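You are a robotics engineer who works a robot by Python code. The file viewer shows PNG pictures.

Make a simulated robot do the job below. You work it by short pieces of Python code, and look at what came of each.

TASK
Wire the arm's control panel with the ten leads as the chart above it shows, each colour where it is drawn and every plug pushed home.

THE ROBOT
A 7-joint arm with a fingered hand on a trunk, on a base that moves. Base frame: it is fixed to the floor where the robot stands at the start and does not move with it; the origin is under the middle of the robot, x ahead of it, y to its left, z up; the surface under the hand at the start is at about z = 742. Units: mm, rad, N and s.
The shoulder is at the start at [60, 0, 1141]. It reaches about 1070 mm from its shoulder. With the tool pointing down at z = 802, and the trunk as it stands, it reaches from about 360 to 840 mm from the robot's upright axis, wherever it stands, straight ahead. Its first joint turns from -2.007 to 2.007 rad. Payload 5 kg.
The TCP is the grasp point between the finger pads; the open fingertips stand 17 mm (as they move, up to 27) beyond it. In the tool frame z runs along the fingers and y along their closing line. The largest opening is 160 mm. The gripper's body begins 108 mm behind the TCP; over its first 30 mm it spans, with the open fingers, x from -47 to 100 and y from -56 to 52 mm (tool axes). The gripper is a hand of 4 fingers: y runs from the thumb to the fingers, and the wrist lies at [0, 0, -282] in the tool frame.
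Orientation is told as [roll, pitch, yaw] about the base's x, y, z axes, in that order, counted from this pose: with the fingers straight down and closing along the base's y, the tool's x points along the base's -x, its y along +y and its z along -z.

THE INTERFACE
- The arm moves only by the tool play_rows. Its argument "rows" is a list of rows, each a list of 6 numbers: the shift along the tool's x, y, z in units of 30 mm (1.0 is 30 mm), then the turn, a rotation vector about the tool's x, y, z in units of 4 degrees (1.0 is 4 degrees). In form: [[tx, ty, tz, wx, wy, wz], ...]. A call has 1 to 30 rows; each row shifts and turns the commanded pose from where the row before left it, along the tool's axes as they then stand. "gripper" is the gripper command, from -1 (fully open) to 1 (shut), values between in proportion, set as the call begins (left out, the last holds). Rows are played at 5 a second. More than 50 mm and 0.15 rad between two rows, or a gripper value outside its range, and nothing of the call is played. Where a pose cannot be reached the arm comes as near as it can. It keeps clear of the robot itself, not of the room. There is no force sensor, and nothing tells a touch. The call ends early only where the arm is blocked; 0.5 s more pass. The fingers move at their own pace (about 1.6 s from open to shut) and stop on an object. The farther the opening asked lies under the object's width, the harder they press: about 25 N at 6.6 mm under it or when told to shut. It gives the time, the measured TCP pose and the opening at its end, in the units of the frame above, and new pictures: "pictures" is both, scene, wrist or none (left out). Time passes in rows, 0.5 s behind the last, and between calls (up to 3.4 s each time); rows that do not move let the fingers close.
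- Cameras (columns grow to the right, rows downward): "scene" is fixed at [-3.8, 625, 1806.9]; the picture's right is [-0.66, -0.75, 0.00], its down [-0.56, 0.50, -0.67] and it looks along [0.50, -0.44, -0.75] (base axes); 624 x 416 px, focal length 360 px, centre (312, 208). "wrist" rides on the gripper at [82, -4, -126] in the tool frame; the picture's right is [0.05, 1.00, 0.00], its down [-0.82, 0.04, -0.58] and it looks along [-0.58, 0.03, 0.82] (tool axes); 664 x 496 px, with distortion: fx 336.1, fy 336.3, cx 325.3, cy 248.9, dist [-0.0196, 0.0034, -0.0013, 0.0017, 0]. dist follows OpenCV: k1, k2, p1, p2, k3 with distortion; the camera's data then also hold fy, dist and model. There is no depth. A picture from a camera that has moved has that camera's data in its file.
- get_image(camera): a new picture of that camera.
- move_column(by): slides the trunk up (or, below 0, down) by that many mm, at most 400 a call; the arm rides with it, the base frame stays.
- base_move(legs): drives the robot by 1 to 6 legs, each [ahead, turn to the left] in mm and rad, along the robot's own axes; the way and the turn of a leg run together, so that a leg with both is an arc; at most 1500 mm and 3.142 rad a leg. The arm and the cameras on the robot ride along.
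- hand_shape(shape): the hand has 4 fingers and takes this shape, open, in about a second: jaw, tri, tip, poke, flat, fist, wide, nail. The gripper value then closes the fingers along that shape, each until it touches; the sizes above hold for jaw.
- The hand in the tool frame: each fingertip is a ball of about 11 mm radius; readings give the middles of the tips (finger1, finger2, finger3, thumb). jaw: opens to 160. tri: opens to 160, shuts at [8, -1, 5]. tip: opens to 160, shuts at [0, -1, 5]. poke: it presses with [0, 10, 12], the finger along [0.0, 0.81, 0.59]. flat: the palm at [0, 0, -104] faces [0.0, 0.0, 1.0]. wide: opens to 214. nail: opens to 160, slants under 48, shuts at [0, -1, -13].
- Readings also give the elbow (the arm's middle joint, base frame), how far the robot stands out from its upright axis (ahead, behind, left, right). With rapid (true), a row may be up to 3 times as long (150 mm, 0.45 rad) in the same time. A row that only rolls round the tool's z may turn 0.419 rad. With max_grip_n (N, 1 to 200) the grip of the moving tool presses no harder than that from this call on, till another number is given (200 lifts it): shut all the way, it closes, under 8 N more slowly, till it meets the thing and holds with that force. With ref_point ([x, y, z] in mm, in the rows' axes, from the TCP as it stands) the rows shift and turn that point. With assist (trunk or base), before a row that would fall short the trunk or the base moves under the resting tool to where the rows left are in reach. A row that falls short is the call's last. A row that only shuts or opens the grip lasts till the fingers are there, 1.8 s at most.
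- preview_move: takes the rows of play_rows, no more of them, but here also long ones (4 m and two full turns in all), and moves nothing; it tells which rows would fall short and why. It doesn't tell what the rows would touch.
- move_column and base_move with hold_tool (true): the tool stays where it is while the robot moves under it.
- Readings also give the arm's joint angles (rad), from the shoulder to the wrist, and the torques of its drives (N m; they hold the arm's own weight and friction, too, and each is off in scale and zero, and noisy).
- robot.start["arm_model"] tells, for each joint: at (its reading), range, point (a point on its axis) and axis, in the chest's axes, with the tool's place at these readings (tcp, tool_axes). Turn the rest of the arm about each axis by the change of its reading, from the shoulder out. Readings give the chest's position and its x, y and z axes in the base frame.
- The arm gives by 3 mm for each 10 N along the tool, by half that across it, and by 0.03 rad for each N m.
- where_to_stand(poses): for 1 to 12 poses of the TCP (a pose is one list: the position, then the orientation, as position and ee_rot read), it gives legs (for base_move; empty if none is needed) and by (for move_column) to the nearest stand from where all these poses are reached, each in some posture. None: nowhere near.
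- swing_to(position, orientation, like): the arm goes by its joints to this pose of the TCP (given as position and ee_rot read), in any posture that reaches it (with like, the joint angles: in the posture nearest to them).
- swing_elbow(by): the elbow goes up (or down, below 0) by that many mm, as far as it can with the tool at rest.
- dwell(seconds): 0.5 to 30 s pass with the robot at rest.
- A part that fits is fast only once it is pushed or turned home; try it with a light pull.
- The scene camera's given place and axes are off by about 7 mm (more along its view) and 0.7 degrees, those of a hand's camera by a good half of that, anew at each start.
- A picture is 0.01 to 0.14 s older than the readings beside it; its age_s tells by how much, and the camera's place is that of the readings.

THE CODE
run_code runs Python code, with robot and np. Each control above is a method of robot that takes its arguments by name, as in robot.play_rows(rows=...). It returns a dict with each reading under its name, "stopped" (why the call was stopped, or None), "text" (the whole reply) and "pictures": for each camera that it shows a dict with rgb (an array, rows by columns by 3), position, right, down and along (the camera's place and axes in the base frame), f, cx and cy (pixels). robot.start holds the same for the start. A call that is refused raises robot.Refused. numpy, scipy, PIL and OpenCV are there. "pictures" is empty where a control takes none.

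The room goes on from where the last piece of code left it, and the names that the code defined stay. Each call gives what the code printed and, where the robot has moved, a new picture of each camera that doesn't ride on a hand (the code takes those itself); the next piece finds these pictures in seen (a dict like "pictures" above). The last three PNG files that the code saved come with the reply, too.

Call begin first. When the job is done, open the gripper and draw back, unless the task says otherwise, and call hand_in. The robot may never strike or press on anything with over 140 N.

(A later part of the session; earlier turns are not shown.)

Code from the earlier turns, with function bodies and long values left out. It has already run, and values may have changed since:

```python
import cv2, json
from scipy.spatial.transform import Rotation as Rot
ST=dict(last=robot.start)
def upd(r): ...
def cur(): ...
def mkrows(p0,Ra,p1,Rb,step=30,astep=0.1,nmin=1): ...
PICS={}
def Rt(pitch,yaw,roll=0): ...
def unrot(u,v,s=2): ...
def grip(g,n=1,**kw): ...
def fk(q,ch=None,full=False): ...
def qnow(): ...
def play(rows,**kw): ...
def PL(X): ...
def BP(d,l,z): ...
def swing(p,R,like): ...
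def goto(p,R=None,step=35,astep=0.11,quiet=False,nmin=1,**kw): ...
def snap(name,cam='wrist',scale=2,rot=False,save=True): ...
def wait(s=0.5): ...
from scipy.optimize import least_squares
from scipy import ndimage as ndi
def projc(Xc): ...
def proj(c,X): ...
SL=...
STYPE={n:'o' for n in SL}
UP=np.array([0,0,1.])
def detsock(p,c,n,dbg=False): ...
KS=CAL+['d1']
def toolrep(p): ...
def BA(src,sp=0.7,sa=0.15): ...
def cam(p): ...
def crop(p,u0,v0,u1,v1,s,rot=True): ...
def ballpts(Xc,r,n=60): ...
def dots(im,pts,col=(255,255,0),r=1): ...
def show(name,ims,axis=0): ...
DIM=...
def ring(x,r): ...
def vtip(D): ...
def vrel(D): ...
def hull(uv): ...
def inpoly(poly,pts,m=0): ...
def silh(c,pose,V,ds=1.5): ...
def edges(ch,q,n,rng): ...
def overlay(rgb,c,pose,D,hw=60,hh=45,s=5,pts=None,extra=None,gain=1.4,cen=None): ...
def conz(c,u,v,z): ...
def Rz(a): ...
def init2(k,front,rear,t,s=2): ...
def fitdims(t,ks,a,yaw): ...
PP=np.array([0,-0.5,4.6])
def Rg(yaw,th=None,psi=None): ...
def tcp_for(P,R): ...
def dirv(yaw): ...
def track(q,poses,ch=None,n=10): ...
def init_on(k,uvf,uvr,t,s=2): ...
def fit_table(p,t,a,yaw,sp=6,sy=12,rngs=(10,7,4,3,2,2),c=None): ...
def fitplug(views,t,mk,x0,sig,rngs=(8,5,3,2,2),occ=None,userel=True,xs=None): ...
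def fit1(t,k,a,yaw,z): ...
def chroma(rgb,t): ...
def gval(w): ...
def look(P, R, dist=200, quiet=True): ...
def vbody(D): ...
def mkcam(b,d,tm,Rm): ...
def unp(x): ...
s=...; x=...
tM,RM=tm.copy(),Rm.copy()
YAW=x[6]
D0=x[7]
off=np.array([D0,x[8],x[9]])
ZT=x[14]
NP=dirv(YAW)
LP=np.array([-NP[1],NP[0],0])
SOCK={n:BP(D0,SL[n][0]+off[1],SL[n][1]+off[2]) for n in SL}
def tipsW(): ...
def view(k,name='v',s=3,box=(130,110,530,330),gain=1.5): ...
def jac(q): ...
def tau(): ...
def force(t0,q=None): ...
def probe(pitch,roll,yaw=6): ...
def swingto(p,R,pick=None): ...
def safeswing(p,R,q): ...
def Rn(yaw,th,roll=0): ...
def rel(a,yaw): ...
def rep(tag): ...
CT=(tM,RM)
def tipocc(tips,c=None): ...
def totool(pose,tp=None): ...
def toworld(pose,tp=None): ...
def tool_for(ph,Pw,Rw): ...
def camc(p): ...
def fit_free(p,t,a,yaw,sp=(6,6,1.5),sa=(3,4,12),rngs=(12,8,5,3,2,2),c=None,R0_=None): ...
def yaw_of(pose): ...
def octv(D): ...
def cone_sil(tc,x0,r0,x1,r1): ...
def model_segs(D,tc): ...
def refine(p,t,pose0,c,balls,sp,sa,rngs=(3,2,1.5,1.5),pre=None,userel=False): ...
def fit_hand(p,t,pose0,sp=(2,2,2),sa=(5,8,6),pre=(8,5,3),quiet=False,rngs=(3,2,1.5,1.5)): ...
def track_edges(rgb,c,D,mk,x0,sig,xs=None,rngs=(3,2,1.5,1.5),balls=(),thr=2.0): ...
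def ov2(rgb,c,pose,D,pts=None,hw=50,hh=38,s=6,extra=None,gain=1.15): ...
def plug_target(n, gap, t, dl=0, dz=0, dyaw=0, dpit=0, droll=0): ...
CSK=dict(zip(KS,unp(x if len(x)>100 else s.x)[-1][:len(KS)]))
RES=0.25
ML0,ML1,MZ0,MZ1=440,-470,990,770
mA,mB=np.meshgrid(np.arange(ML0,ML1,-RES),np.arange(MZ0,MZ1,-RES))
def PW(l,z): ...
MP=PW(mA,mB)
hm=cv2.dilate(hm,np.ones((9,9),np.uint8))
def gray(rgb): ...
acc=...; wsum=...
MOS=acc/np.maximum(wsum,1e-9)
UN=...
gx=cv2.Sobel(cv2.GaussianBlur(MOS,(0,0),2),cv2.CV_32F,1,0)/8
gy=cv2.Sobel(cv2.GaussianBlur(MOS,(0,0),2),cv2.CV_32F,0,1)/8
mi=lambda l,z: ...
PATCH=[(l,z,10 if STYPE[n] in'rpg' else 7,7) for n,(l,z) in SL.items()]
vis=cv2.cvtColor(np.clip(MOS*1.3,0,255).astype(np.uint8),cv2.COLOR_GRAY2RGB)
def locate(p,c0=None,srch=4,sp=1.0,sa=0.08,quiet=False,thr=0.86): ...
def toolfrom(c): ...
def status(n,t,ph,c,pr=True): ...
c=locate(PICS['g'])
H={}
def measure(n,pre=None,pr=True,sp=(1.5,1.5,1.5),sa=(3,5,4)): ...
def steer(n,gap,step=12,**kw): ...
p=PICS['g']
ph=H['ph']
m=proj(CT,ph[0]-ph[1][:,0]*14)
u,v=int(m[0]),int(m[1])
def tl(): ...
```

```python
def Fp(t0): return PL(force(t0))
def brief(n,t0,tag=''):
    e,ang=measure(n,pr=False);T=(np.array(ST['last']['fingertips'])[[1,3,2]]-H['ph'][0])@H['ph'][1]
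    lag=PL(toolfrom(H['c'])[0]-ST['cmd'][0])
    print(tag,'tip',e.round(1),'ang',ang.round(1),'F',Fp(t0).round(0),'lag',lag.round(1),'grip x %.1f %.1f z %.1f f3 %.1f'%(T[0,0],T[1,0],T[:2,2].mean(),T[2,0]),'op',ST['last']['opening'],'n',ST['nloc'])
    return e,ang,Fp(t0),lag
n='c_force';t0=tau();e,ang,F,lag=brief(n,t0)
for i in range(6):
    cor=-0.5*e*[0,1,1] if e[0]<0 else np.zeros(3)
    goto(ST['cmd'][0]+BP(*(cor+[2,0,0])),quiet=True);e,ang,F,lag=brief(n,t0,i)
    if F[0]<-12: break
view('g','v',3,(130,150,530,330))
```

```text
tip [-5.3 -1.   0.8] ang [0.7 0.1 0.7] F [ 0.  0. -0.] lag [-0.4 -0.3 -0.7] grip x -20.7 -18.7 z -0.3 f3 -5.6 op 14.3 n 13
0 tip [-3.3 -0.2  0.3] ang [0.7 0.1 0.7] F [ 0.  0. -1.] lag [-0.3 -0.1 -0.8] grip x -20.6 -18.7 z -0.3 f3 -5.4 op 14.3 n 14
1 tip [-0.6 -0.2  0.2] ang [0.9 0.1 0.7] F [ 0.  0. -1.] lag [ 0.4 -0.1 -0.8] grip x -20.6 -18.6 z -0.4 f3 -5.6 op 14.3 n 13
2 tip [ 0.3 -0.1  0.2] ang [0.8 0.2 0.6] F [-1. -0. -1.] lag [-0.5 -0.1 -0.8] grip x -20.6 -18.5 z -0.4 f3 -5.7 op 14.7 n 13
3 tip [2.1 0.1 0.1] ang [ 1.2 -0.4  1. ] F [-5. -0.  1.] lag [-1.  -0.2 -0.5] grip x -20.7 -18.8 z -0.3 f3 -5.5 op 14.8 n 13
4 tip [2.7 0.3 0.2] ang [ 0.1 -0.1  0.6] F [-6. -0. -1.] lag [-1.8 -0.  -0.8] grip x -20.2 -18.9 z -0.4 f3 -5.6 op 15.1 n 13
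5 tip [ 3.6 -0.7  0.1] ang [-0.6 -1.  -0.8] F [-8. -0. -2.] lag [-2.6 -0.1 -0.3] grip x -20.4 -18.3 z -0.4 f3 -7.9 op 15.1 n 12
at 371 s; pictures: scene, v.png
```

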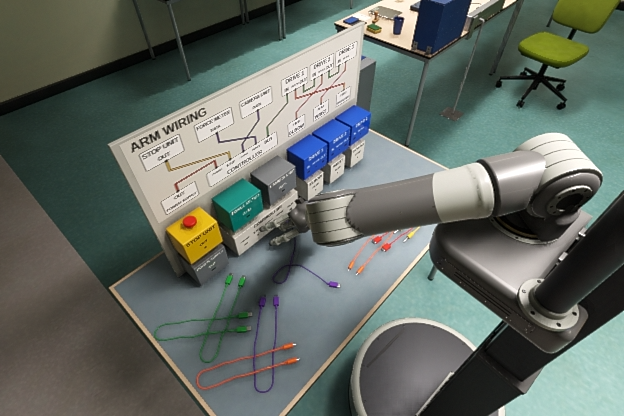

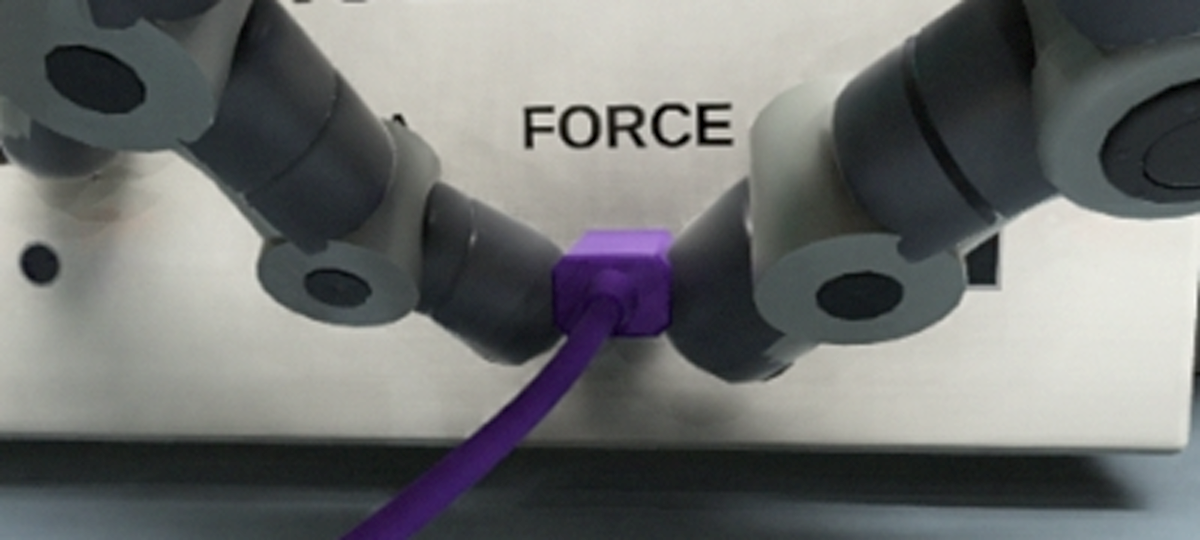

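```python
def turn_about(P,rv,d=(0,0,0)):
    Q=Rot.from_rotvec(np.radians(rv)).as_matrix();tc,Rc=ST['cmd'];goto(P+Q@(tc-P)+BP(*d),Q@Rc,quiet=True)
for i in range(6):
    turn_about(SOCK[n]-15*NP,[0,0,1.0 if i<2 else 0],(2,0,0));e,ang,F,lag=brief(n,t0,i)
    if F[0]<-22: break
view('g','v',3,(130,150,530,330))
```

```text
0 tip [4.6 0.8 0.1] ang [-0.  -0.3  3.2] F [-10.   1.  -1.] lag [-3.7 -0.9 -0.7] grip x -19.5 -19.3 z -0.4 f3 -2.7 op 15.1 n 13
1 tip [7.4 1.  0.2] ang [0.3 0.1 4. ] F [-9.  0.  0.] lag [-3.  -1.1 -0.8] grip x -19.7 -19.3 z -0.4 f3 -3.1 op 15.1 n 13
2 tip [9.2 0.7 0.1] ang [ 0.2 -0.1  2.5] F [-10.  -0.  -0.] lag [-4.1 -0.6 -0.7] grip x -21.0 -19.8 z -0.2 f3 -6.1 op 15.1 n 11
3 tip [9.5 0.5 0. ] ang [ 0.3 -0.2  2. ] F [-13.   0.  -1.] lag [-5.8 -0.6 -0.6] grip x -21.1 -19.6 z -0.2 f3 -7.1 op 15.1 n 12
4 tip [8.5 1.  0.1] ang [-0.1 -0.1  2.3] F [-16.  -0.  -1.] lag [-7.  -0.3 -1. ] grip x -19.4 -17.9 z -0.5 f3 -4.9 op 15.4 n 11
5 tip [ 9.   1.6 -0. ] ang [ 0.4 -0.3  3. ] F [-19.   0.  -1.] lag [-8.7 -0.2 -1. ] grip x -19.3 -18.5 z -0.2 f3 -4.0 op 16.2 n 11
at 374 s; pictures: scene, v.png
```

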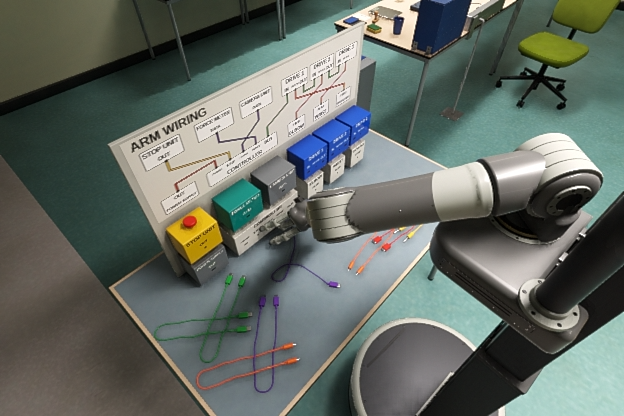

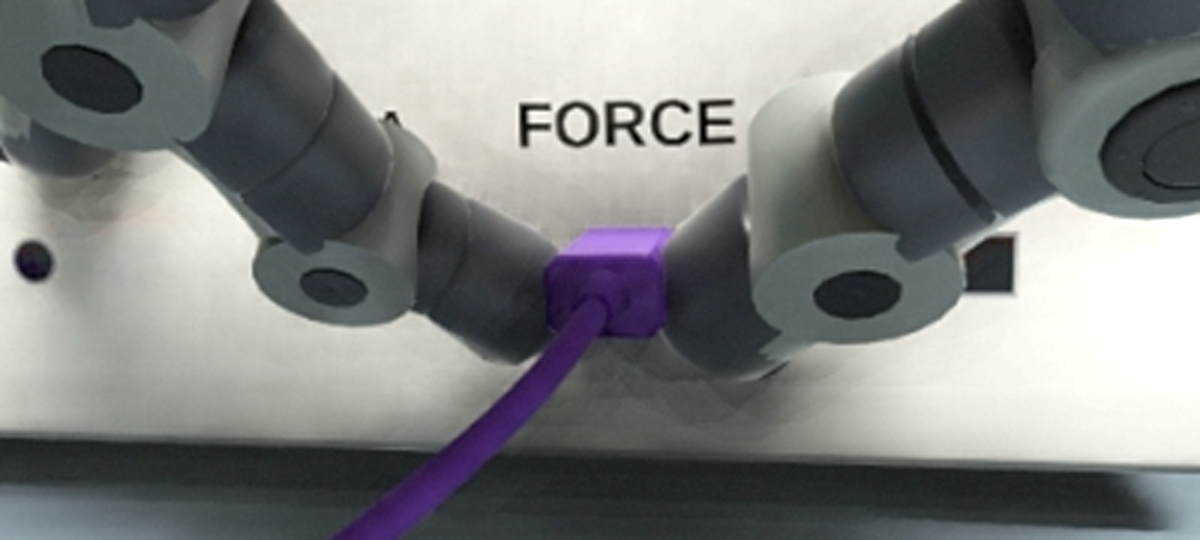

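```python
goto(ST['cmd'][0]+BP(-7.5,0,0),quiet=True);brief(n,t0)
grip(gval(27));goto(ST['cmd'][0]+BP(-25,0,45),quiet=True,step=15)
def inspect_(n,t,side=1,dist=120,elev=45,az=40,name=None):
    # camera looks at the plug from above/side
    P=SOCK[n]-10*NP;R=Rt(55-elev,YAW-side*az)
    tt=P-R@(tM+RM@np.array([0,-0.33,1])*(dist+80));return tt,R
tt,R=inspect_(n,'p',side=1,elev=30,az=35);print(PL(tt))
goto(tt,R,step=25,astep=0.08);wait();p=snap('i',save=False);c=locate(p)
pose,x_,info=refine(p,'p',plug_target(n,-9,'p'),c,[],(4,0.5,0.5),(1,2,2),pre=(8,5,3));print(x_,info['sd'],info['n'],info['nin'])
show('v',[ST['ov'],crop(p,*(proj(c,SOCK[n]-14*NP).astype(int)-[50,38]),*(proj(c,SOCK[n]-14*NP).astype(int)+[50,38]),6)[0][::-1,::-1]],1)
```

```text
tip [8.3 0.7 0.2] ang [-0.1 -0.   1.5] F [-7. -0.  0.] lag [-1.9 -0.1 -0.9] grip x -19.7 -18.2 z -0.7 f3 -6.4 op 15.3 n 11
[700.61  77.29 868.56]
STOPPED stopped in row 11: the arm was blocked; the commanded pose is now the measured one ['stopped in row 11: the arm was blocked; the commanded pose is now the measured one']
at [654.95  67.35 855.9 ] err [-45.66  -9.95 -12.66] aerr [-4.92 -1.27 15.69] q [-0.85  1.3  -0.55  1.76 -0.67 -0.16  0.15]
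locate n 29 29 mad 0.08 d [ 0.69  0.15 -0.38] [ 0.01 -0.13  0.03]
[-0.21 -0.18 -0.13  0.36 -2.14  1.18] [0.52 0.17 0.4  0.9  0.65 0.41] 32 23
at 380 s; pictures: scene, v.png
```

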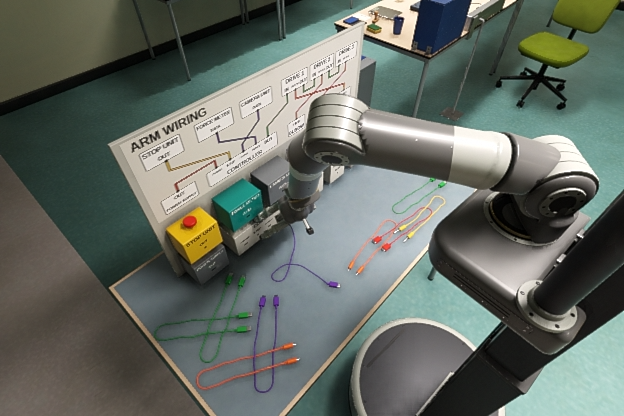

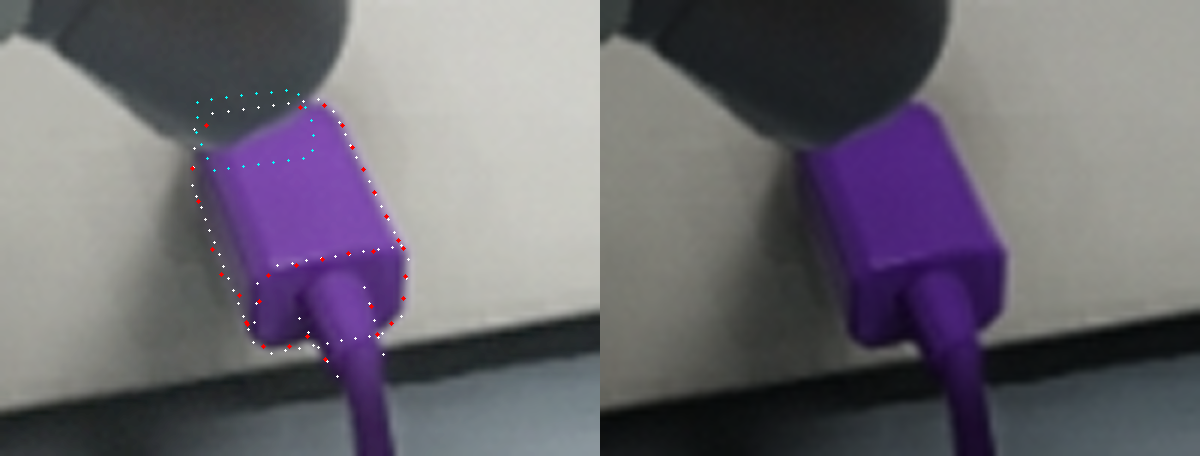

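```python
print(ST['last']['text'][-900:])
def handpts():
    T=np.array(ST['last']['fingertips']);nail=T[1,2]<-5
    P=[(T[0],10),(T[2],10),(T[1],10),(T[3],12)]
    for f in(T[0],T[2]): P+=[([f[0],f[1]-8,f[2]-25],15),([f[0],(f[1]+55)/2+8,-65],17),([f[0],45,-115],19)]
    P+=[(T[1]+([0,24,-9] if nail else[0,19,-19]),13),([0,max(55,T[1,1]+15),-48],17),(T[3]+([0,-22,-1] if nail else[0,-19,-15]),14),([0,min(-62,T[3,1]-12),-42],21),([0,-45,-100],22)]
    P+=[([a,b,-130],20) for a in(-30,30) for b in(-35,35)]+[([82,-4,-126],21),([0,0,-200],48),([0,0,-282],62)]
    return np.array([p for p,r in P],float),np.array([r for p,r in P],float)
def boxd(Q,lo,hi):
    d=np.maximum(np.array(lo)-Q,Q-np.array(hi));return np.linalg.norm(np.maximum(d,0),axis=-1)+np.minimum(d.max(-1),0)
def clear(t,R,hp=None):
    P,r=handpts() if hp is None else hp;W=t+P@R.T;Q=np.c_[W@NP,W@LP,W[:,2]]
    tab=boxd(Q,[258,-665,600],[965,640,ZT])-r
    pan=np.minimum.reduce([boxd(Q,[D0,-466,700],[830,436,984]),boxd(Q,[814,-492,700],[840,462,1306]),boxd(Q,[745,345,980],[800,400,1012])])-r
    return pan.min(),tab.min(),int(pan.argmin()),int(tab.argmin())
def checkpath(p0,Ra,p1,Rb,mp,mt):
    hp=handpts();rv=Rot.from_matrix(Ra.T@Rb).as_rotvec();n=int(max(2,np.linalg.norm(p1-p0)/8,np.linalg.norm(rv)/0.04))
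    cs=np.array([clear(p0+(p1-p0)*s,Ra@Rot.from_rotvec(rv*s).as_matrix(),hp) for s in np.linspace(0,1,n+1)])
    if cs[1:,0].min()<min(mp,cs[0,0]-1) or cs[1:,1].min()<min(mt,cs[0,1]-1):
        raise Exception('CLEARANCE panel %.1f (pt %d) table %.1f (pt %d)'%(cs[:,0].min(),cs[cs[:,0].argmin(),2],cs[:,1].min(),cs[cs[:,1].argmin(),3]))
def goto(p,R=None,step=30,astep=0.1,quiet=True,nmin=1,mp=12,mt=10,**kw):
    p0,Ra=ST['cmd']; p=np.array(p,float)
    if R is None: R=Ra
    checkpath(p0,Ra,p,R,mp,mt)
    ST['bad']=False
    r=play(mkrows(p0,Ra,p,R,step,astep,nmin),**kw)
    q,Rq=cur();ST['cmd']=(p,R.copy())
    if ST['bad']: ST['cmd']=(q,Rq)
    if not quiet or ST['bad']: print('at',PL(q),'err',PL(q-p),'q',qnow())
    if ST['bad']: raise Exception('move fell short')
    return r
def safeswing(p,R,q):
    q0=qnow();hp=handpts();C=np.array([clear(*fk(q0+(q-q0)*s),hp) for s in np.linspace(0,1,25)]);print('like',q,'clear panel %.0f table %.0f'%(C[:,0].min(),C[:,1].min()))
    if C[:,0].min()<min(50,C[0,0]-3,C[-1,0]-3) or C[:,1].min()<min(60,C[0,1]-8,C[-1,1]-8): raise Exception('path unsafe')
    return swing(p,R,q)
def turn_about(P,rv,d=(0,0,0)):
    Q=Rot.from_rotvec(np.radians(rv)).as_matrix();tc,Rc=ST['cmd'];goto(P+Q@(tc-P)+BP(*d),Q@Rc,mp=-22)
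def steer(n,gap,step=12,**kw):
    td,Rd=tool_for(H['ph'],*plug_target(n,gap,H['t'],**kw));tm_,Rm_=toolfrom(H['c']);tc,Rc=ST['cmd']
    goto(tc+(td-tm_),Rd@Rm_.T@Rc,step=step,astep=0.05,mp=0)
print(clear(*cur()),clear(tt,R))
goto(ST['cmd'][0]+BP(-70,0,30));wait();p=snap('i',rot=True,scale=1.6);c=locate(p)
```

```text
clock: 380.0
position: [640.6, 132.6, 854.7]
ee_rot: [-0.078, -0.47, -0.265]
opening: 27.2
shape: tip
fingertips: [[29.8, 125.5, -15.4], [-0.1, 23.8, 6.3], [-30.6, 123.2, -13.4], [0.2, -26.4, 4.1]]
joint angles: [-0.808, 1.278, -0.497, 1.738, -0.688, -0.075, 0.147]
joint torques: [-1.5, -29.37, -6.32, -2.25, 0.19, 0.36, 0.19]
elbow: [337.4, 265.8, 1442.0]
trunk travel left (down, up): [-974.0, 16.0]
robot x, y, heading: [1.1, -1.2, 0.002]
stands out: [713.0, 302.0, 345.0, 345.0]
chest position: [-0.2, -0.2, 1364.6]
chest axes: [[1.0, 0.0019, -0.0002], [-0.0019, 1.0, 0.0003], [0.0002, -0.0003, 1.0]]
(np.float64(-5.885606494250055), np.float64(95.11920401333441), 1, 0) (np.float64(-68.3054637786239), np.float64(111.70553331227813), 7, 3)
locate n 46 46 mad 0.06 d [ 0.36 -0.28 -0.87] [ 0.08 -0.08  0.03]
at 382 s; pictures: scene, i.png
```

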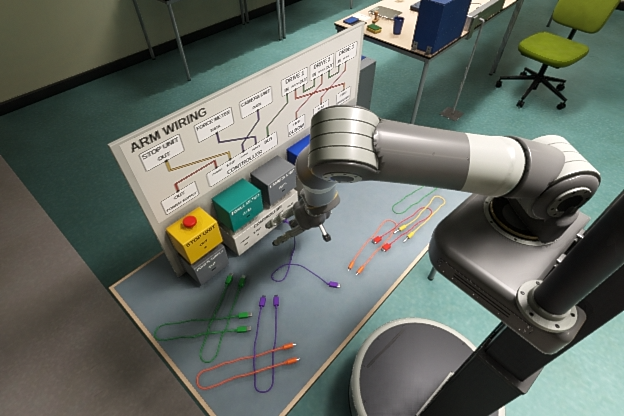

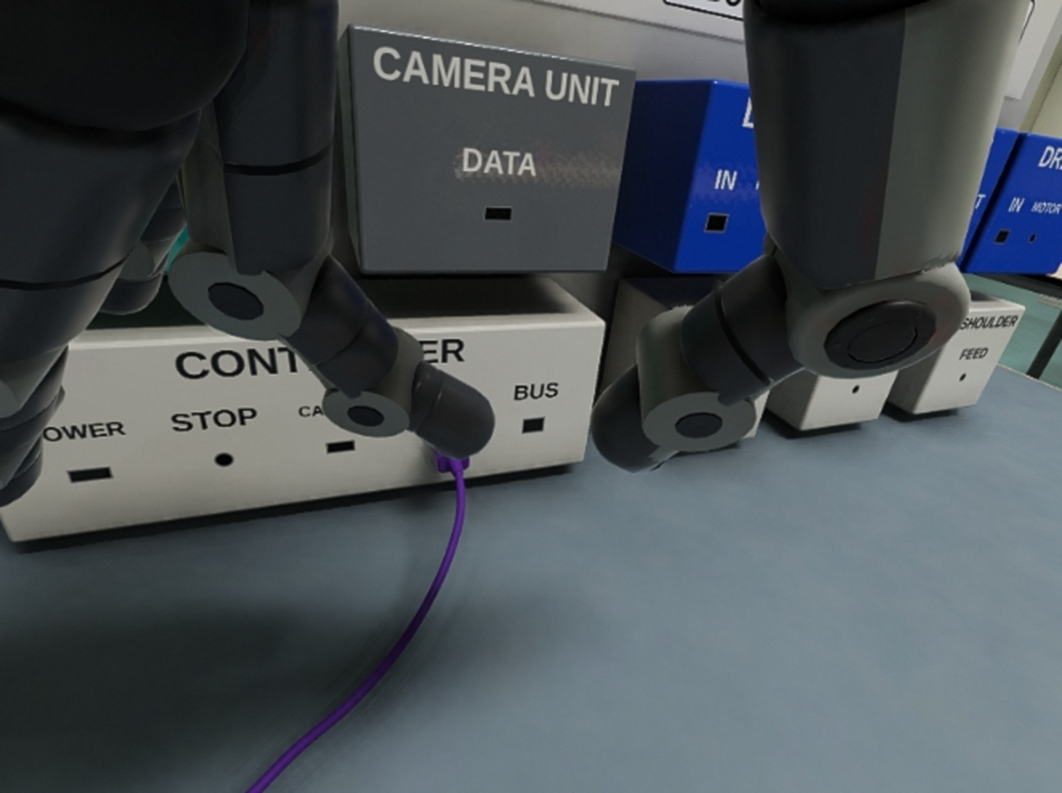

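```python
def fitdims(t,ks,a,yaw,rngs=(12,8,5,3,2,2)):
    D=DIM[t]
    def mk(x):
        E=dict(D,L=x[4],W=x[5],H=x[5] if D['rd'] else x[6]);return (np.array([x[0],x[1],ZT+E['H']/2+x[2]]),Rz(x[3])),E
    vs=[(PICS[k]['rgb'],CSK[k] if k in CSK else cam(PICS[k])) for k in ks]
    x,info=fitplug(vs,t,mk,[a[0],a[1],0,yaw,D['L'],D['W'],D['H']],[5,5,1,10,3,3,3],rngs=rngs)
    print(t,x,info['sd'][4:],info['n'],info['nin']);return np.hstack([overlay(v[0],v[1],*mk(x),hw=50,hh=36,s=4,gain=1.2) for v in vs])
ims=[fitdims('g',['b1','k3','k4'],*init2('b1',(805,263),(755,285),'g')),
fitdims('y',['t_ry','b3','m2'],*init2('t_ry',(783,765),(878,774),'y')),
fitdims('r',['t_ry','s_ry','b3'],[423,-61],87),fitdims('o',['t_po','s_po','m3'],[415,88],100.3)]
show('v',ims)
```

```text
g [611.3  381.28   0.33 -52.91  27.04  15.29  13.05] [0.21 0.29 0.37] 233 216
y [ 352.96 -171.68   -2.5    92.63   28.15   13.95   16.  ] [0.35 0.15 3.  ] 156 91
r [423.61 -63.4   -1.68  86.76  27.54  20.42  12.43] [0.1  0.09 0.17] 371 289
o [415.5   86.26  -1.03 100.4   26.97  12.79  12.  ] [0.18 0.06 3.  ] 290 218
at 382 s; pictures: v.png
```

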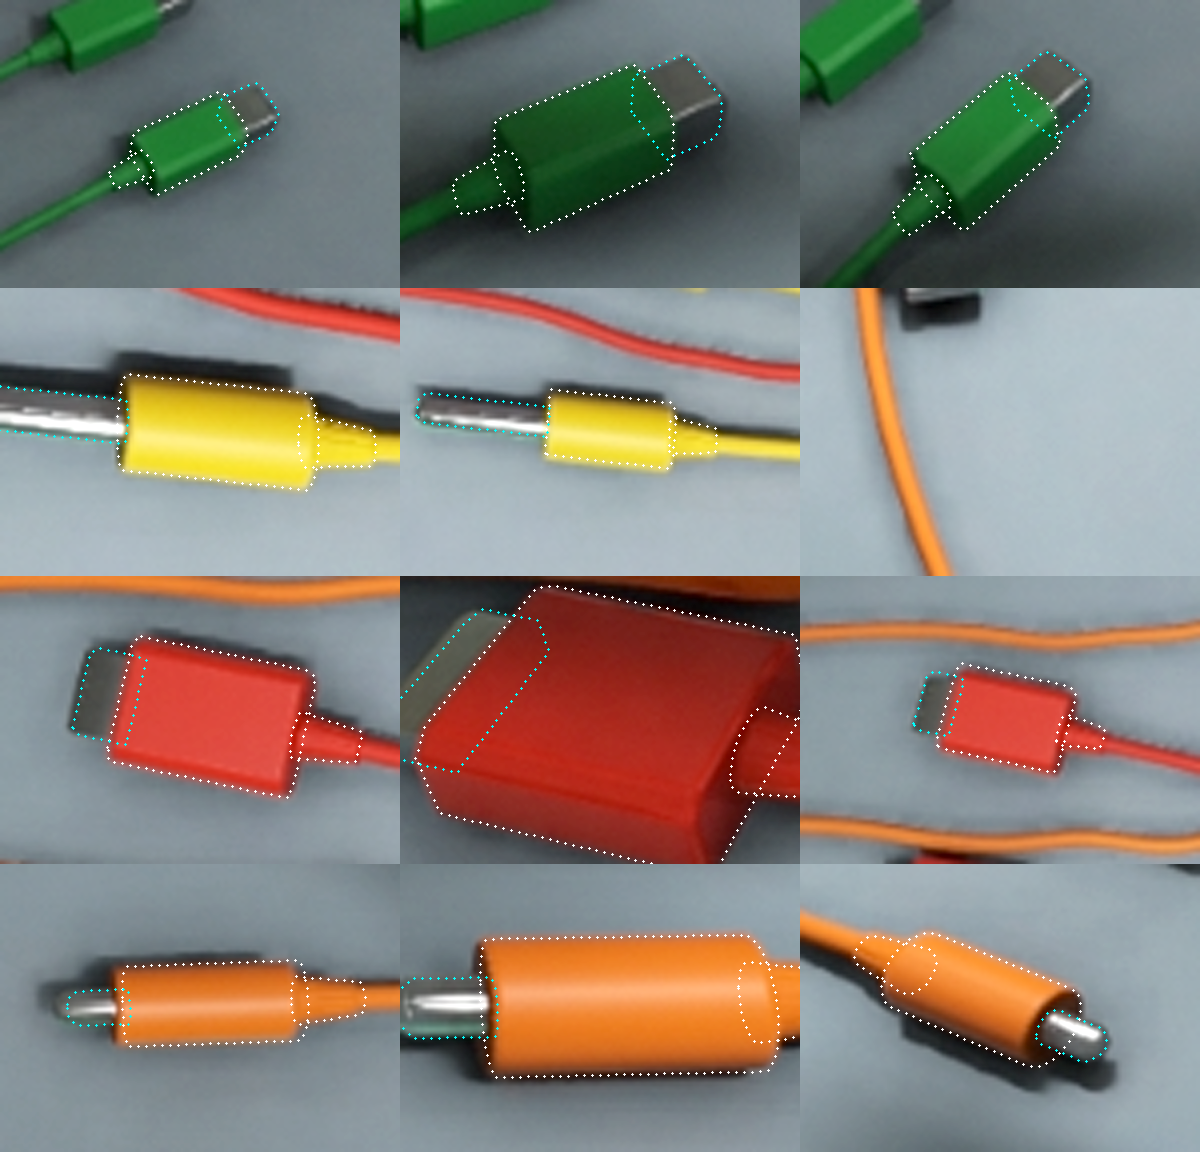

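```python
DIM['g'].update(L=27.2,W=15.0,H=12.6,c=2,tl=12,tw=12,th=8);DIM['y'].update(L=27.5,W=13.3,H=13.3,tl=30);DIM['o'].update(L=27.2,W=12.2,H=12.2,tl=10);DIM['r'].update(L=27.3,W=19.8,H=12,tl=8)
def colmask(im,t):
    h=cv2.cvtColor(im,cv2.COLOR_RGB2HSV);Hh,S,V=h[...,0].astype(int)*2,h[...,1],h[...,2]
    m={'p':(Hh>250)&(Hh<300),'g':(Hh>95)&(Hh<150),'o':(Hh>11)&(Hh<36),'r':(Hh<=11)|(Hh>345),'y':(Hh>=40)&(Hh<68)}[t]
    return m&(S>115)&(V>18)
def findplugs(p,t,cen,rad=120,c=None,z=None):
    D=DIM[t];c=cam(p) if c is None else c;z=ZT+D['H']/2 if z is None else z;res=0.5
    a,b=np.meshgrid(np.arange(-rad,rad,res),np.arange(-rad,rad,res));P=np.stack([cen[0]+a,cen[1]+b,np.full(a.shape,z)],-1);Pc=(P-c[0])@c[1]
    ok=(Pc[...,2]>30)&(np.abs(Pc[...,0])<1.2*Pc[...,2])&(np.abs(Pc[...,1])<Pc[...,2]);uv=projc(np.where(ok[...,None],Pc,[5,5,1.])).astype(np.float32)
    im=cv2.remap(p['rgb'],uv[...,0],uv[...,1],cv2.INTER_LINEAR);m=colmask(im,t).astype(np.uint8);m=cv2.morphologyEx(m,cv2.MORPH_CLOSE,np.ones((3,3),np.uint8))
    k=int(10/res)|1;op=cv2.morphologyEx(m,cv2.MORPH_OPEN,cv2.getStructuringElement(cv2.MORPH_ELLIPSE,(k,k)));lab,nl=ndi.label(op);out=[]
    for j in range(1,nl+1):
        mm=lab==j
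        if mm.sum()*res*res<200: continue
        Q=np.c_[a[mm],b[mm]];m0=Q.mean(0);d=np.hypot(a-m0[0],b-m0[1]);ev=np.linalg.eigh(np.cov(Q.T))[1][:,1]
        l2,_=ndi.label(m&(d<34));con=np.isin(l2,np.unique(l2[mm]))&(l2>0)&(d>23)&(d<32)
        if con.sum()<5: continue
        W=np.c_[a[con],b[con]]-m0;s=W@ev;sel=np.abs(s)>0.75*np.linalg.norm(W,axis=1)
        if sel.sum()>4: W=W[sel];s=s[sel]
        sg=np.sign(np.median(s));tail=W[s*sg>0].mean(0);hd=-tail/np.linalg.norm(tail);yaw=np.degrees(np.arctan2(hd[1],hd[0]))
        f=np.r_[np.array(cen[:2])+m0+hd*(D['L']/2+0.5),z];out.append((f,yaw))
    return out
def fit_plug(p,t,a,yaw,c=None,z=None,sz=0.8,tilt=0.5,sp=6,sy=12,pre=(12,8,5,3),pr=True):
    c=camc(p) if c is None else c;a=np.array([a[0],a[1],ZT+DIM[t]['H']/2 if z is None else z]);tp,Rp=toolfrom(c);T=tp+np.array(p['tips'])@Rp.T
    pose,x,info=refine(p,t,(a,Rz(yaw)),c,[(T[1],11.3),(T[3],13.3)],(sp,sp,sz),(tilt,tilt,sy),pre=pre,userel=True)
    e=Rot.from_matrix(pose[1]).as_euler('xyz',degrees=True);ST['info']=info
    if pr: print('plug',t,(pose[0]-[0,0,ZT]).round(1),'rpy',e.round(1),'n',info['n'],info['nin'],'mad %.2f'%info['mad'])
    return pose
def wrap(a): return (a+180)%360-180
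def survey(P,yaw,pitch=0,h=110,name='s'):
    R=Rt(pitch,yaw);d=R@RM@np.array([0,-0.2,1]);co=R@tM;zc=ZT+h+co[2];pos=np.array([P[0],P[1],ZT])-d*((ZT-zc)/d[2]);return pos-co,R
def reach(p,R):
    # by rows if the posture allows, else by a swing
    tr=track(qnow(),[(p,R)])
    if tr and tr[0]>0.12 and abs(tr[2][-1][2])<0.9: return goto(p,R)
    return swingto(p,R)
goto(ST['cmd'][0]+BP(-60,0,40))
swingto(*survey((490,365),-45,0,120));wait();p=snap('s',rot=True,scale=1.5)
L=[fit_plug(p,'p',*f) for f in findplugs(p,'p',(490,365))]
```

```text
like [-0.75  1.17 -0.    1.56 -0.12  0.47 -0.15] clear panel 90 table 91
swung [471.2, 383.9, 861.9] [-0.75, 1.168, 0.0, 1.566, -0.129, 0.478, -0.148] None
plug p [482.  341.2   6.4] rpy [ -0.1  -0.4 -37.8] n 31 23 mad 0.25
plug p [507.7 373.7   6.5] rpy [ -0.   -0.3 -49.3] n 34 25 mad 0.18
at 385 s; pictures: scene, s.png
```

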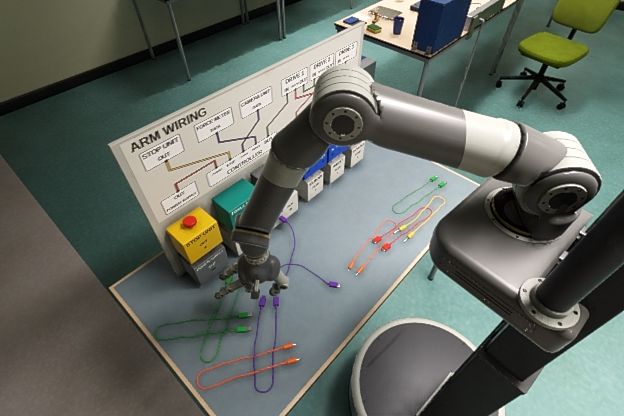

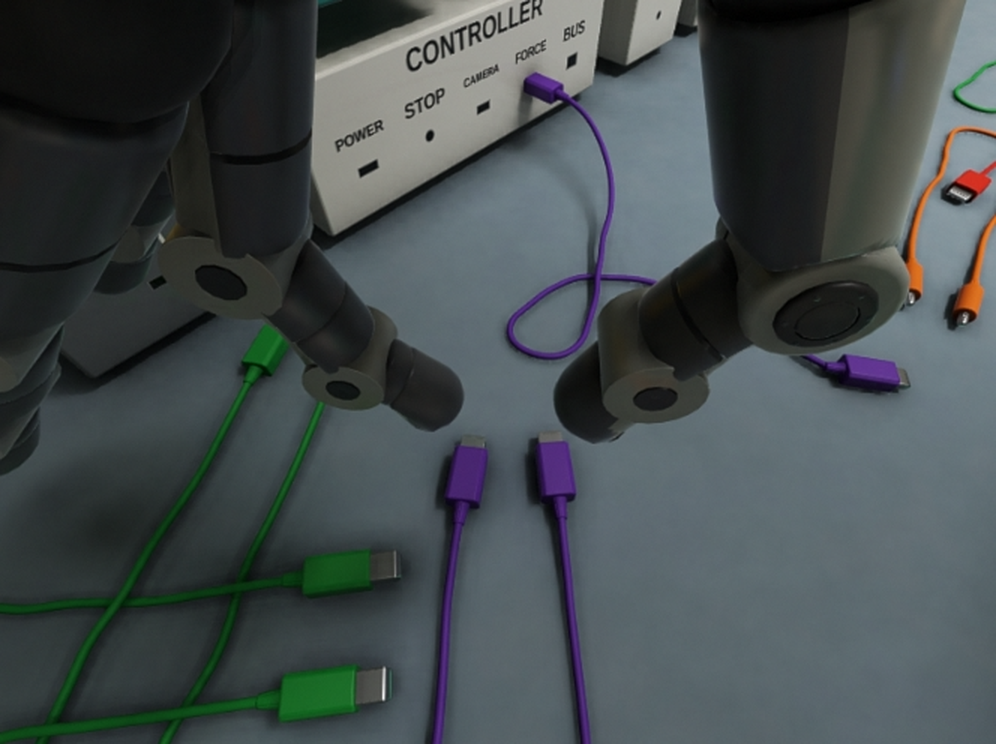

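```python
def go_pinch(G,R,pp=None,**kw): return goto(np.array(G)-R@(PP if pp is None else pp),R,**kw)
def look(tag=None,box=(190,170,490,320)):
    snap('g',save=False);return view('g',None,2,box,gain=1.2)
pw=L[0];a,yaw=pw[0],yaw_of(pw);grip(gval(25))
R=Rt(0,yaw);G=a-17*dirv(yaw);G[2]=ZT
go_pinch(G+[0,0,38],R);wait();p=snap('g',save=False);pw=fit_plug(p,'p',a,yaw,sp=3,sy=4,pre=(6,4,3));a,yaw=pw[0],yaw_of(pw)
R=Rt(0,yaw);G=a-17*dirv(yaw);G[2]=ZT;t0=tau()
go_pinch(G+[0,0,12.5],R,step=12,mt=-5);ims=[]
def rep(tag):
    ims.append(look());r=ST['last'];print(tag,rel(a,yaw),r['opening'],'F',force(t0).round(0))
rep('open');grip(1,max_grip_n=4);rep('4N')
go_pinch(G+[0,0,20],R,step=4,mt=-15);rep('up')
go_pinch(G+[0,0,40],R,step=8,mt=-15);wait(2);rep('up')
show('v',[np.hstack(ims[:2]),np.hstack(ims[2:])])
```

```text
plug p [480.4 339.4   8.2] rpy [ -0.1   0.  -38.4] n 40 30 mad 0.23
open [[-47.2, 124.9, 32.0], [-16.6, 23.7, 13.8], [-17.1, -23.3, 15.7]] 25.9 F [-0. -0.  5.]
4N [[-45.9, 122.3, 31.6], [-16.5, 14.7, 12.8], [-16.4, -23.5, 15.1]] 12.1 F [-3. -4. 10.]
up [[-46.5, 115.7, 29.0], [-15.9, 16.2, 17.7], [-16.3, -18.1, 18.5]] 10.2 F [0. 0. 0.]
up [[-48.5, 113.9, 48.6], [-17.9, 15.6, 38.9], [-18.4, -18.7, 39.7]] 10.4 F [ 0.  0. -1.]
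at 393 s; pictures: scene, v.png
```

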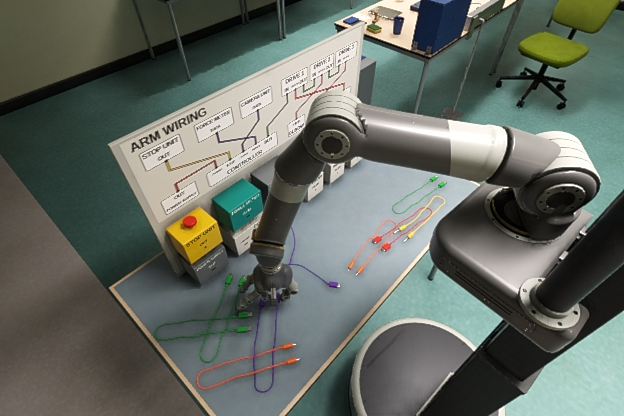

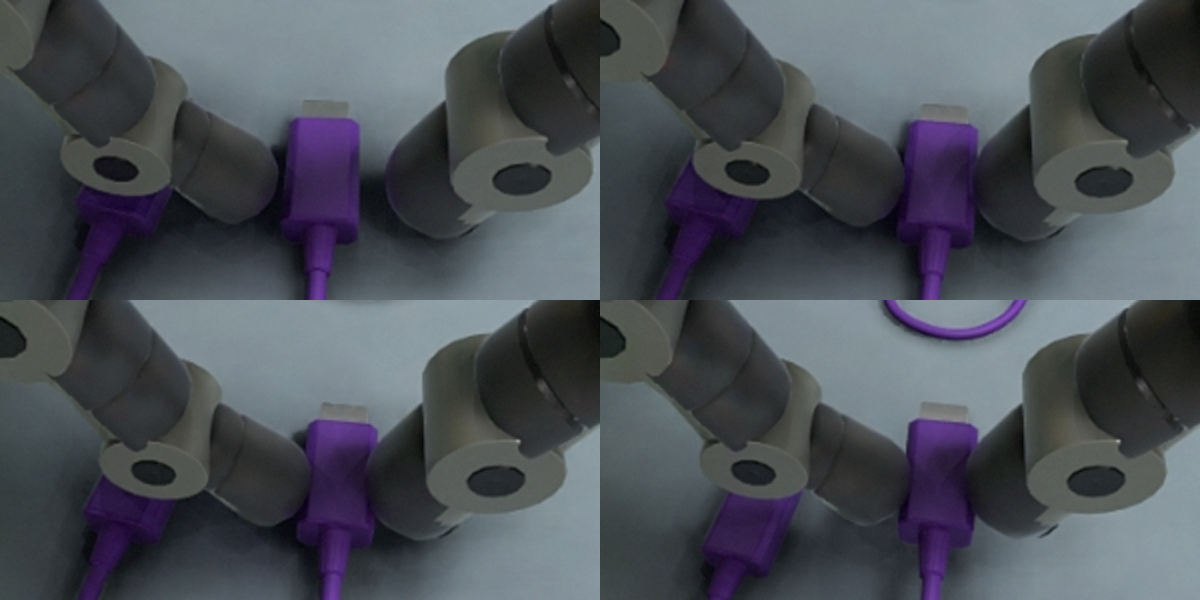

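```python
ph=fit_hand(PICS['g'],'p',totool(pw,(G+[0,0,14.3]-R@PP,R)))
ped=L[1];yA=yaw_of(ped)
top=np.array([ped[0][0],ped[0][1],ZT+18])
t_,R_=tool_for(ph,top+[0,0,22]+12*dirv(yA-90)+10*dirv(yA),Rz(yA));goto(t_,R_,step=15,mt=0);wait();p=snap('g',save=False)
ped=fit_plug(p,'p',ped[0],yA,sp=3,sy=4,pre=(6,4,3));o1=ST['ov'];yA=yaw_of(ped);ph=fit_hand(p,'p',ph,pre=None)
show('v',[o1,ST['ov']],1)
```

```text
hand d [-1.2 -1.9 -1.3  2.6  0.4 -1.2] sd [0.4 0.1 0.6 1.1 0.6 0.3] n 37 29 mad 0.10 tips [[-15.5, 17.7, 5.4], [-15.3, -16.6, 7.6], [12.1, 108.9, 7.7]]
plug p [508.4 374.3   7.5] rpy [ -0.7  -0.2 -49.3] n 42 27 mad 0.26
hand d [ 0.1 -0.1 -0.7  2.3 -3.   1. ] sd [0.4 0.1 0.6 1.2 0.6 0.4] n 34 29 mad 0.16 tips [[-15.2, 16.7, 5.0], [-15.2, -16.2, 8.7], [14.2, 108.6, 2.2]]
at 395 s; pictures: scene, v.png
```

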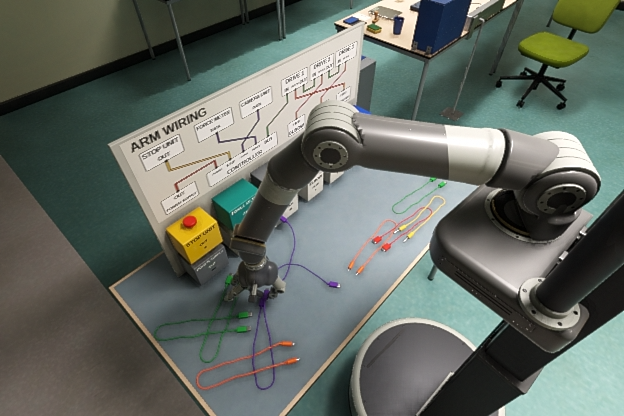

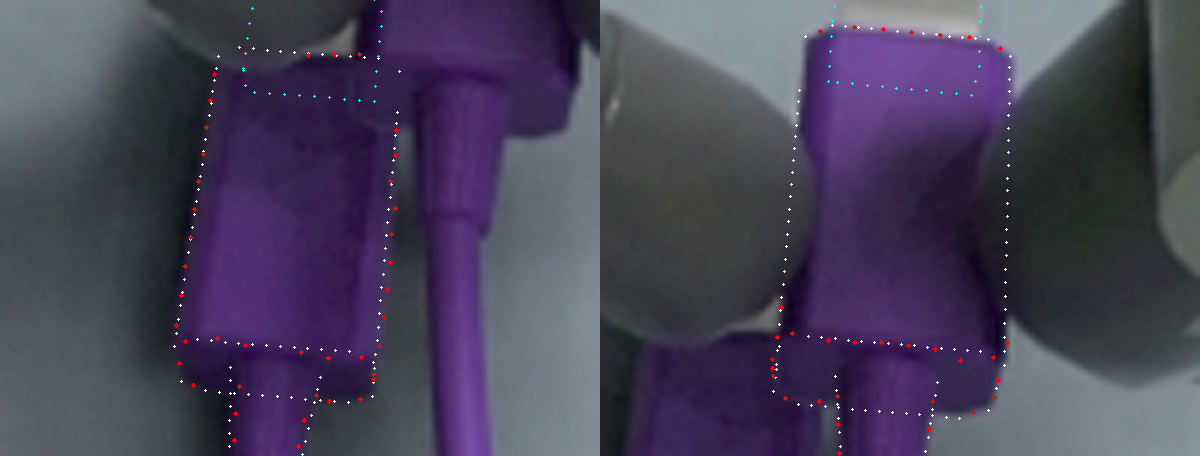

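```python
TH,PSI=47,-7.5
def place_on(t,ph,ped,tp,fwd=2,yawd=None):
    D=DIM[t];yA=yaw_of(ped) if yawd is None else yawd;zc=ZT+DIM[tp]['H']+D['H']/2
    pc=ped[0]-ped[1][:,0]*DIM[tp]['L']/2;cen=np.array([pc[0],pc[1],zc])+fwd*dirv(yA)
    dy=yaw_of((0,Rt(0,0)@ph[1]));R=Rt(0,yA-dy);ch=ph[0]-ph[1][:,0]*D['L']/2
    t_=cen-R@ch
    goto(t_+[0,0,9]-4*dirv(yA),R,step=12,astep=0.06,mt=-5);goto(t_+[0,0,-0.5],R,step=3,mt=-12)
    return cen+dirv(yA)*D['L']/2,yA
def cage(t,a,yaw,slack=4.0,back=21.5):
    D=DIM[t];grip(gval(D['W']+slack),max_grip_n=200);p=snap('g',save=False);i1=view('g',None,2,(190,170,490,320),1.2)
    return i1
a,yaw=place_on('p',ph,ped,'p');ims=[look()]
ims.append(cage('p',a,yaw))
pw=fit_plug(PICS['g'],'p',a,yaw,z=a[2],sp=4,sy=6,tilt=1.5);a,yaw=pw[0],yaw_of(pw)
R=Rg(yaw);G=a-21.5*dirv(yaw);G[2]=ZT+18.8
go_pinch(G+[0,0,2],R,step=5,astep=0.09,mt=-3);go_pinch(G,R,mt=-3);ims.append(look())
pw=fit_plug(PICS['g'],'p',a,yaw,z=a[2],sp=2,sy=3,tilt=1.5,sz=1.2,pre=None)
ph=totool(pw,ST['cmd']);print(((np.array(ST['last']['fingertips'])-ph[0])@ph[1]).round(1))
show('v',[np.hstack(ims[:2]),np.hstack([ims[2],cv2.resize(ST['ov'],(600,456))[78:378]])])
```

```text
plug p [504.2 376.1  14. ] rpy [ -1.2   5.  -49.6] n 40 21 mad 0.37
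STOPPED stopped in row 10: the arm was blocked (arm near the robot's body); the commanded pose is now the measured one ["stopped in row 10: the arm was blocked (arm near the robot's body); the commanded pose is now the measured one"]
at [524.55 346.11 765.2 ] err [-0.3   1.68  0.19] q [-1.4   1.78 -0.53  0.98 -0.51  0.96  0.59]
Traceback (most recent call last):
  File "code69", line 17, in <module>
    go_pinch(G+[0,0,2],R,step=5,astep=0.09,mt=-3);go_pinch(G,R,mt=-3);ims.append(look())
    ~~~~~~~~^^^^^^^^^^^^^^^^^^^^^^^^^^^^^^^^^^^^^
  File "code67", line 2, in go_pinch
    def go_pinch(G,R,pp=None,**kw): return goto(np.array(G)-R@(PP if pp is None else pp),R,**kw)
                                           ~~~~^^^^^^^^^^^^^^^^^^^^^^^^^^^^^^^^^^^^^^^^^^^^^^^^^
  File "code64", line 31, in goto
    if ST['bad']: raise Exception('move fell short')
                  ^^^^^^^^^^^^^^^^^^^^^^^^^^^^^^^^^^
Exception: move fell short
at 402 s; pictures: scene
```

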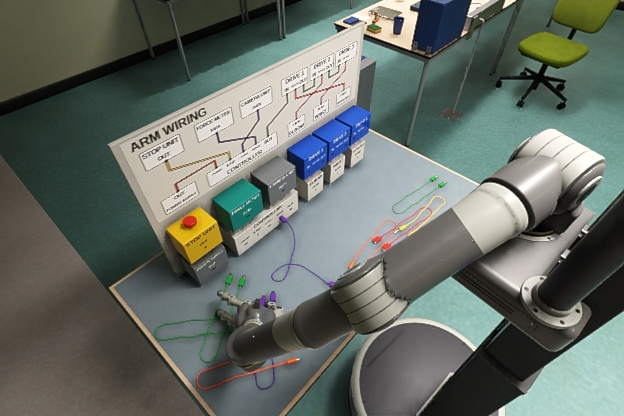

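```python
print(ST['last']['joint torques'],ST['last']['chest position'],ST['last']['opening'])
ims.append(look());ims.append(cv2.resize(ST['ov'],(600,456))[78:378])
show('v',[np.hstack(ims[:2]),np.hstack(ims[2:])])
```

```text
[-1.68, -30.99, -5.89, -1.85, -0.8, 0.61, 0.19] [-0.1, 1.3, 1380.3] 21.6
at 402 s; pictures: v.png
```

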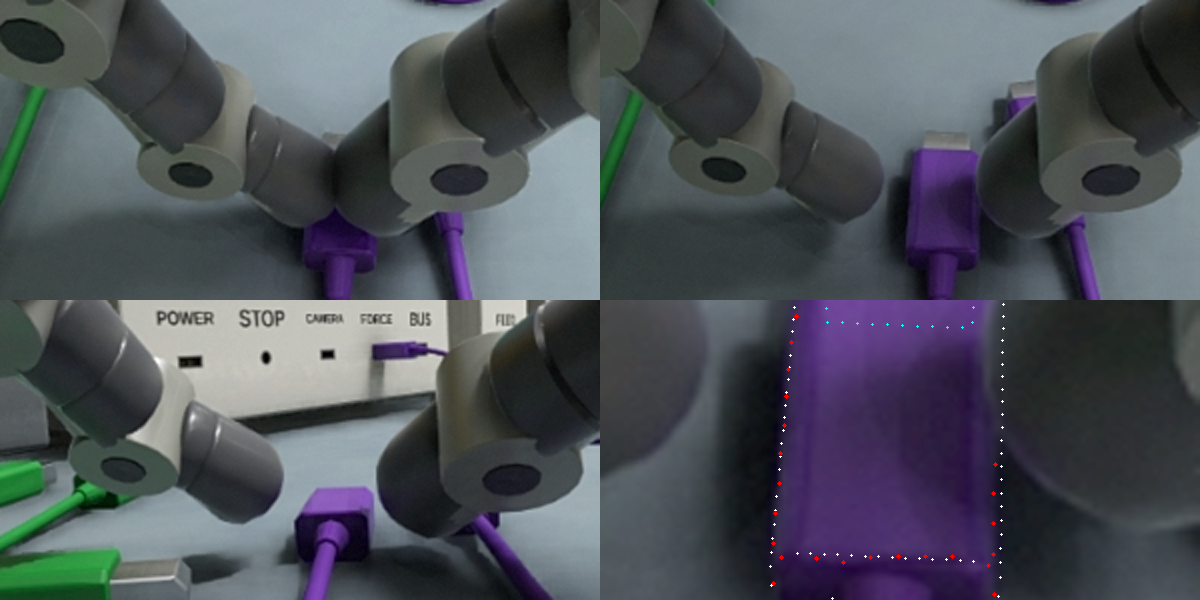

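```python
goto(ST['cmd'][0]+[0,0,60],Rt(20,-49),mt=-3)
goto(ST['cmd'][0]+[0,0,150],Rt(0,-45))
def column(by):
    hp=handpts();c=clear(ST['cmd'][0]+[0,0,by],ST['cmd'][1],hp)
    if min(c[:2])<25: raise Exception('column too close %s'%(c,))
    r=upd(robot.move_column(by=by));ST['cmd']=(ST['cmd'][0]+[0,0,by],ST['cmd'][1]);print('column',r['chest position'],cur()[0]-ST['cmd'][0])
column(-130)
swingto(*survey((495,360),-45,0,100));wait();p=snap('s',save=False)
L=[fit_plug(p,'p',*f) for f in findplugs(p,'p',(490,365))];view('s',s=2,box=(80,20,580,330),gain=1.2)
```

```text
column [0.6, 0.6, 1251.1] [-0.3 -0.5  0.1]
like [-0.72  0.94  0.    1.69 -0.15  0.59 -0.21] clear panel 73 table 84
swung [482.4, 374.0, 840.0] [-0.707, 0.939, 0.014, 1.684, -0.171, 0.602, -0.208] None
plug p [499.5 339.6   7.3] rpy [  0.3  -0.4 -39.1] n 34 27 mad 0.20
plug p [507.7 372.7   6.9] rpy [  0.2  -0.4 -47.8] n 36 30 mad 0.25
at 409 s; pictures: scene, v.png
```

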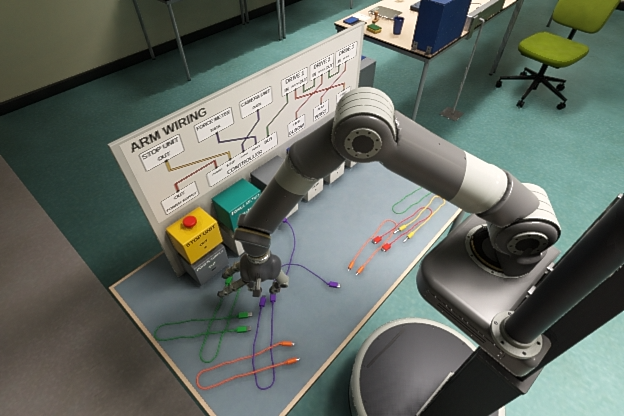

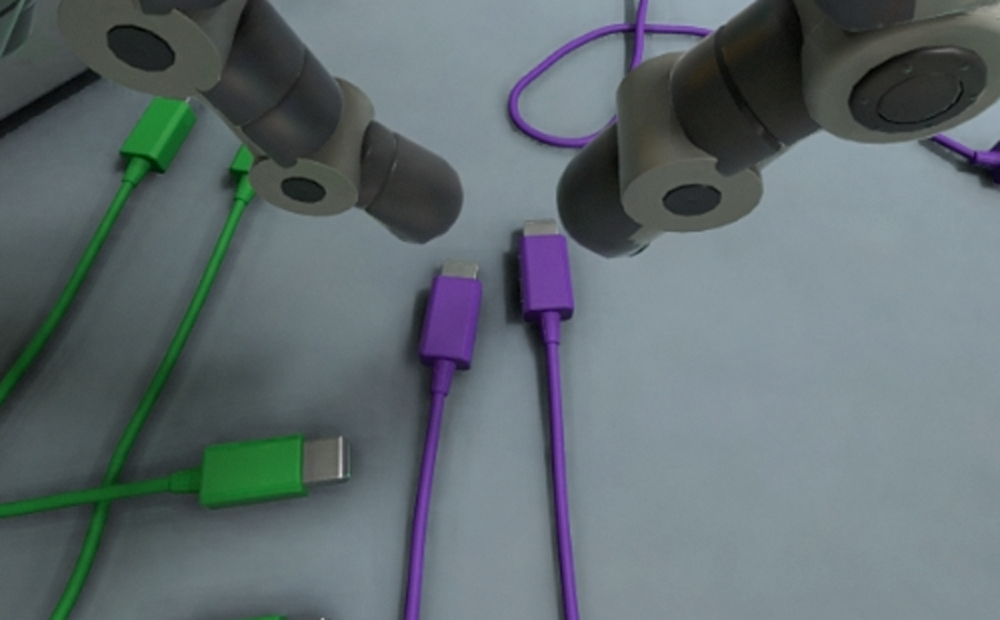

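```python
def multi(poses,**kw):
    # poses: list of (p,R,step,astep); one call
    rows=[];p0,Ra=ST['cmd']
    for p,R,st,ast in poses:
        checkpath(p0,Ra,p,R,kw.get('mp',12),kw.get('mt',-18));rows+=mkrows(p0,Ra,p,R,st,ast);p0,Ra=p,R
    ST['bad']=False;play(rows,**{k:v for k,v in kw.items() if k not in('mp','mt')});ST['cmd']=(p0,Ra)
    if ST['bad']: ST['cmd']=cur();raise Exception('move fell short')
def hover(t,pw,h=40,back=17,z=None,pre=(8,5,3)):
    a,yaw=pw[0],yaw_of(pw);R=Rt(0,yaw);G=a-back*dirv(yaw);G[2]=ZT
    if np.linalg.norm((ST['cmd'][0]-G)[:2])>25 and ST['cmd'][0][2]<ZT+55: goto(ST['cmd'][0]+[0,0,25],mt=-18)
    go_pinch(G+[0,0,h],R);p=snap('g',save=False);return fit_plug(p,t,a,yaw,sp=3,sy=5,pre=pre,z=z)
def drag(t,pw,to,yaw2,back=15,via=()):
    D=DIM[t];grip(gval(D['W']-9 if not D['rd'] else 3),max_grip_n=200);pw=hover(t,pw,back=back);a,yaw=pw[0],yaw_of(pw);h=D['H']+4.3
    G=a-back*dirv(yaw);G[2]=ZT+h;R=Rt(0,yaw);go_pinch(G,R,step=8,mt=-5);poses=[]
    for xy,y2 in list(via)+[(to,yaw2)]:
        G2=np.array([xy[0],xy[1],ZT+h])-back*dirv(y2);R2=Rt(0,y2);poses.append((tcp_for(G2,R2),R2,10,0.07))
    multi(poses);go_pinch(G2+[0,0,26],R2,mt=-5,step=13);grip(gval(D['W']+9));p=snap('g',save=False)
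    return fit_plug(p,t,to,yaw2,sp=5,sy=10)
def hop(t,pw,ped,tp,fwd=2,back=16,yawd=None,force_n=4):
    D=DIM[t];grip(gval(D['W']+8.5),max_grip_n=200);pw=hover(t,pw,back=back);a,yaw=pw[0],yaw_of(pw)
    R=Rt(0,yaw);G=a-back*dirv(yaw);G[2]=ZT;go_pinch(G+[0,0,13.0],R,step=12,mt=-5)
    yA=yaw_of(ped) if yawd is None else yawd;pc=ped[0]-ped[1][:,0]*DIM[tp]['L']/2;hp_=DIM[tp]['H']
    f=np.array([pc[0],pc[1],ZT+hp_+D['H']/2])+(fwd+D['L']/2)*dirv(yA);G2=f-back*dirv(yA);G2[2]=ZT;R2=Rt(0,yA)
    grip(1,max_grip_n=force_n)
    multi([(tcp_for(G+[0,0,14+hp_+7],R),R,7,1),(tcp_for(G2+[0,0,14+hp_+7],R2),R2,18,0.12),(tcp_for(G2+[0,0,13.6+hp_],R2),R2,4,1)])
    op=ST['last']['opening'];print('hop opening',op);return f,yA,op
ped=drag('p',L[1] if L[1][0][1]<L[0][0][1] else L[0],(512,312),-42)
pw=L[0] if L[1][0][1]<L[0][0][1] else L[1]
a,yaw,op=hop('p',pw,ped,'p');ims=[look()];ims.append(cage('p',a,yaw));show('v',ims,1)
```

```text
plug p [500.  340.6   7.4] rpy [ -0.1  -0.1 -38.3] n 35 19 mad 0.36
plug p [504.1 318.1   9.1] rpy [ -0.1  -0.4 -45.4] n 46 31 mad 0.39
plug p [510.7 373.3   8.9] rpy [ -0.   -0.3 -46.9] n 42 31 mad 0.28
hop opening 10.0
at 422 s; pictures: scene, v.png
```

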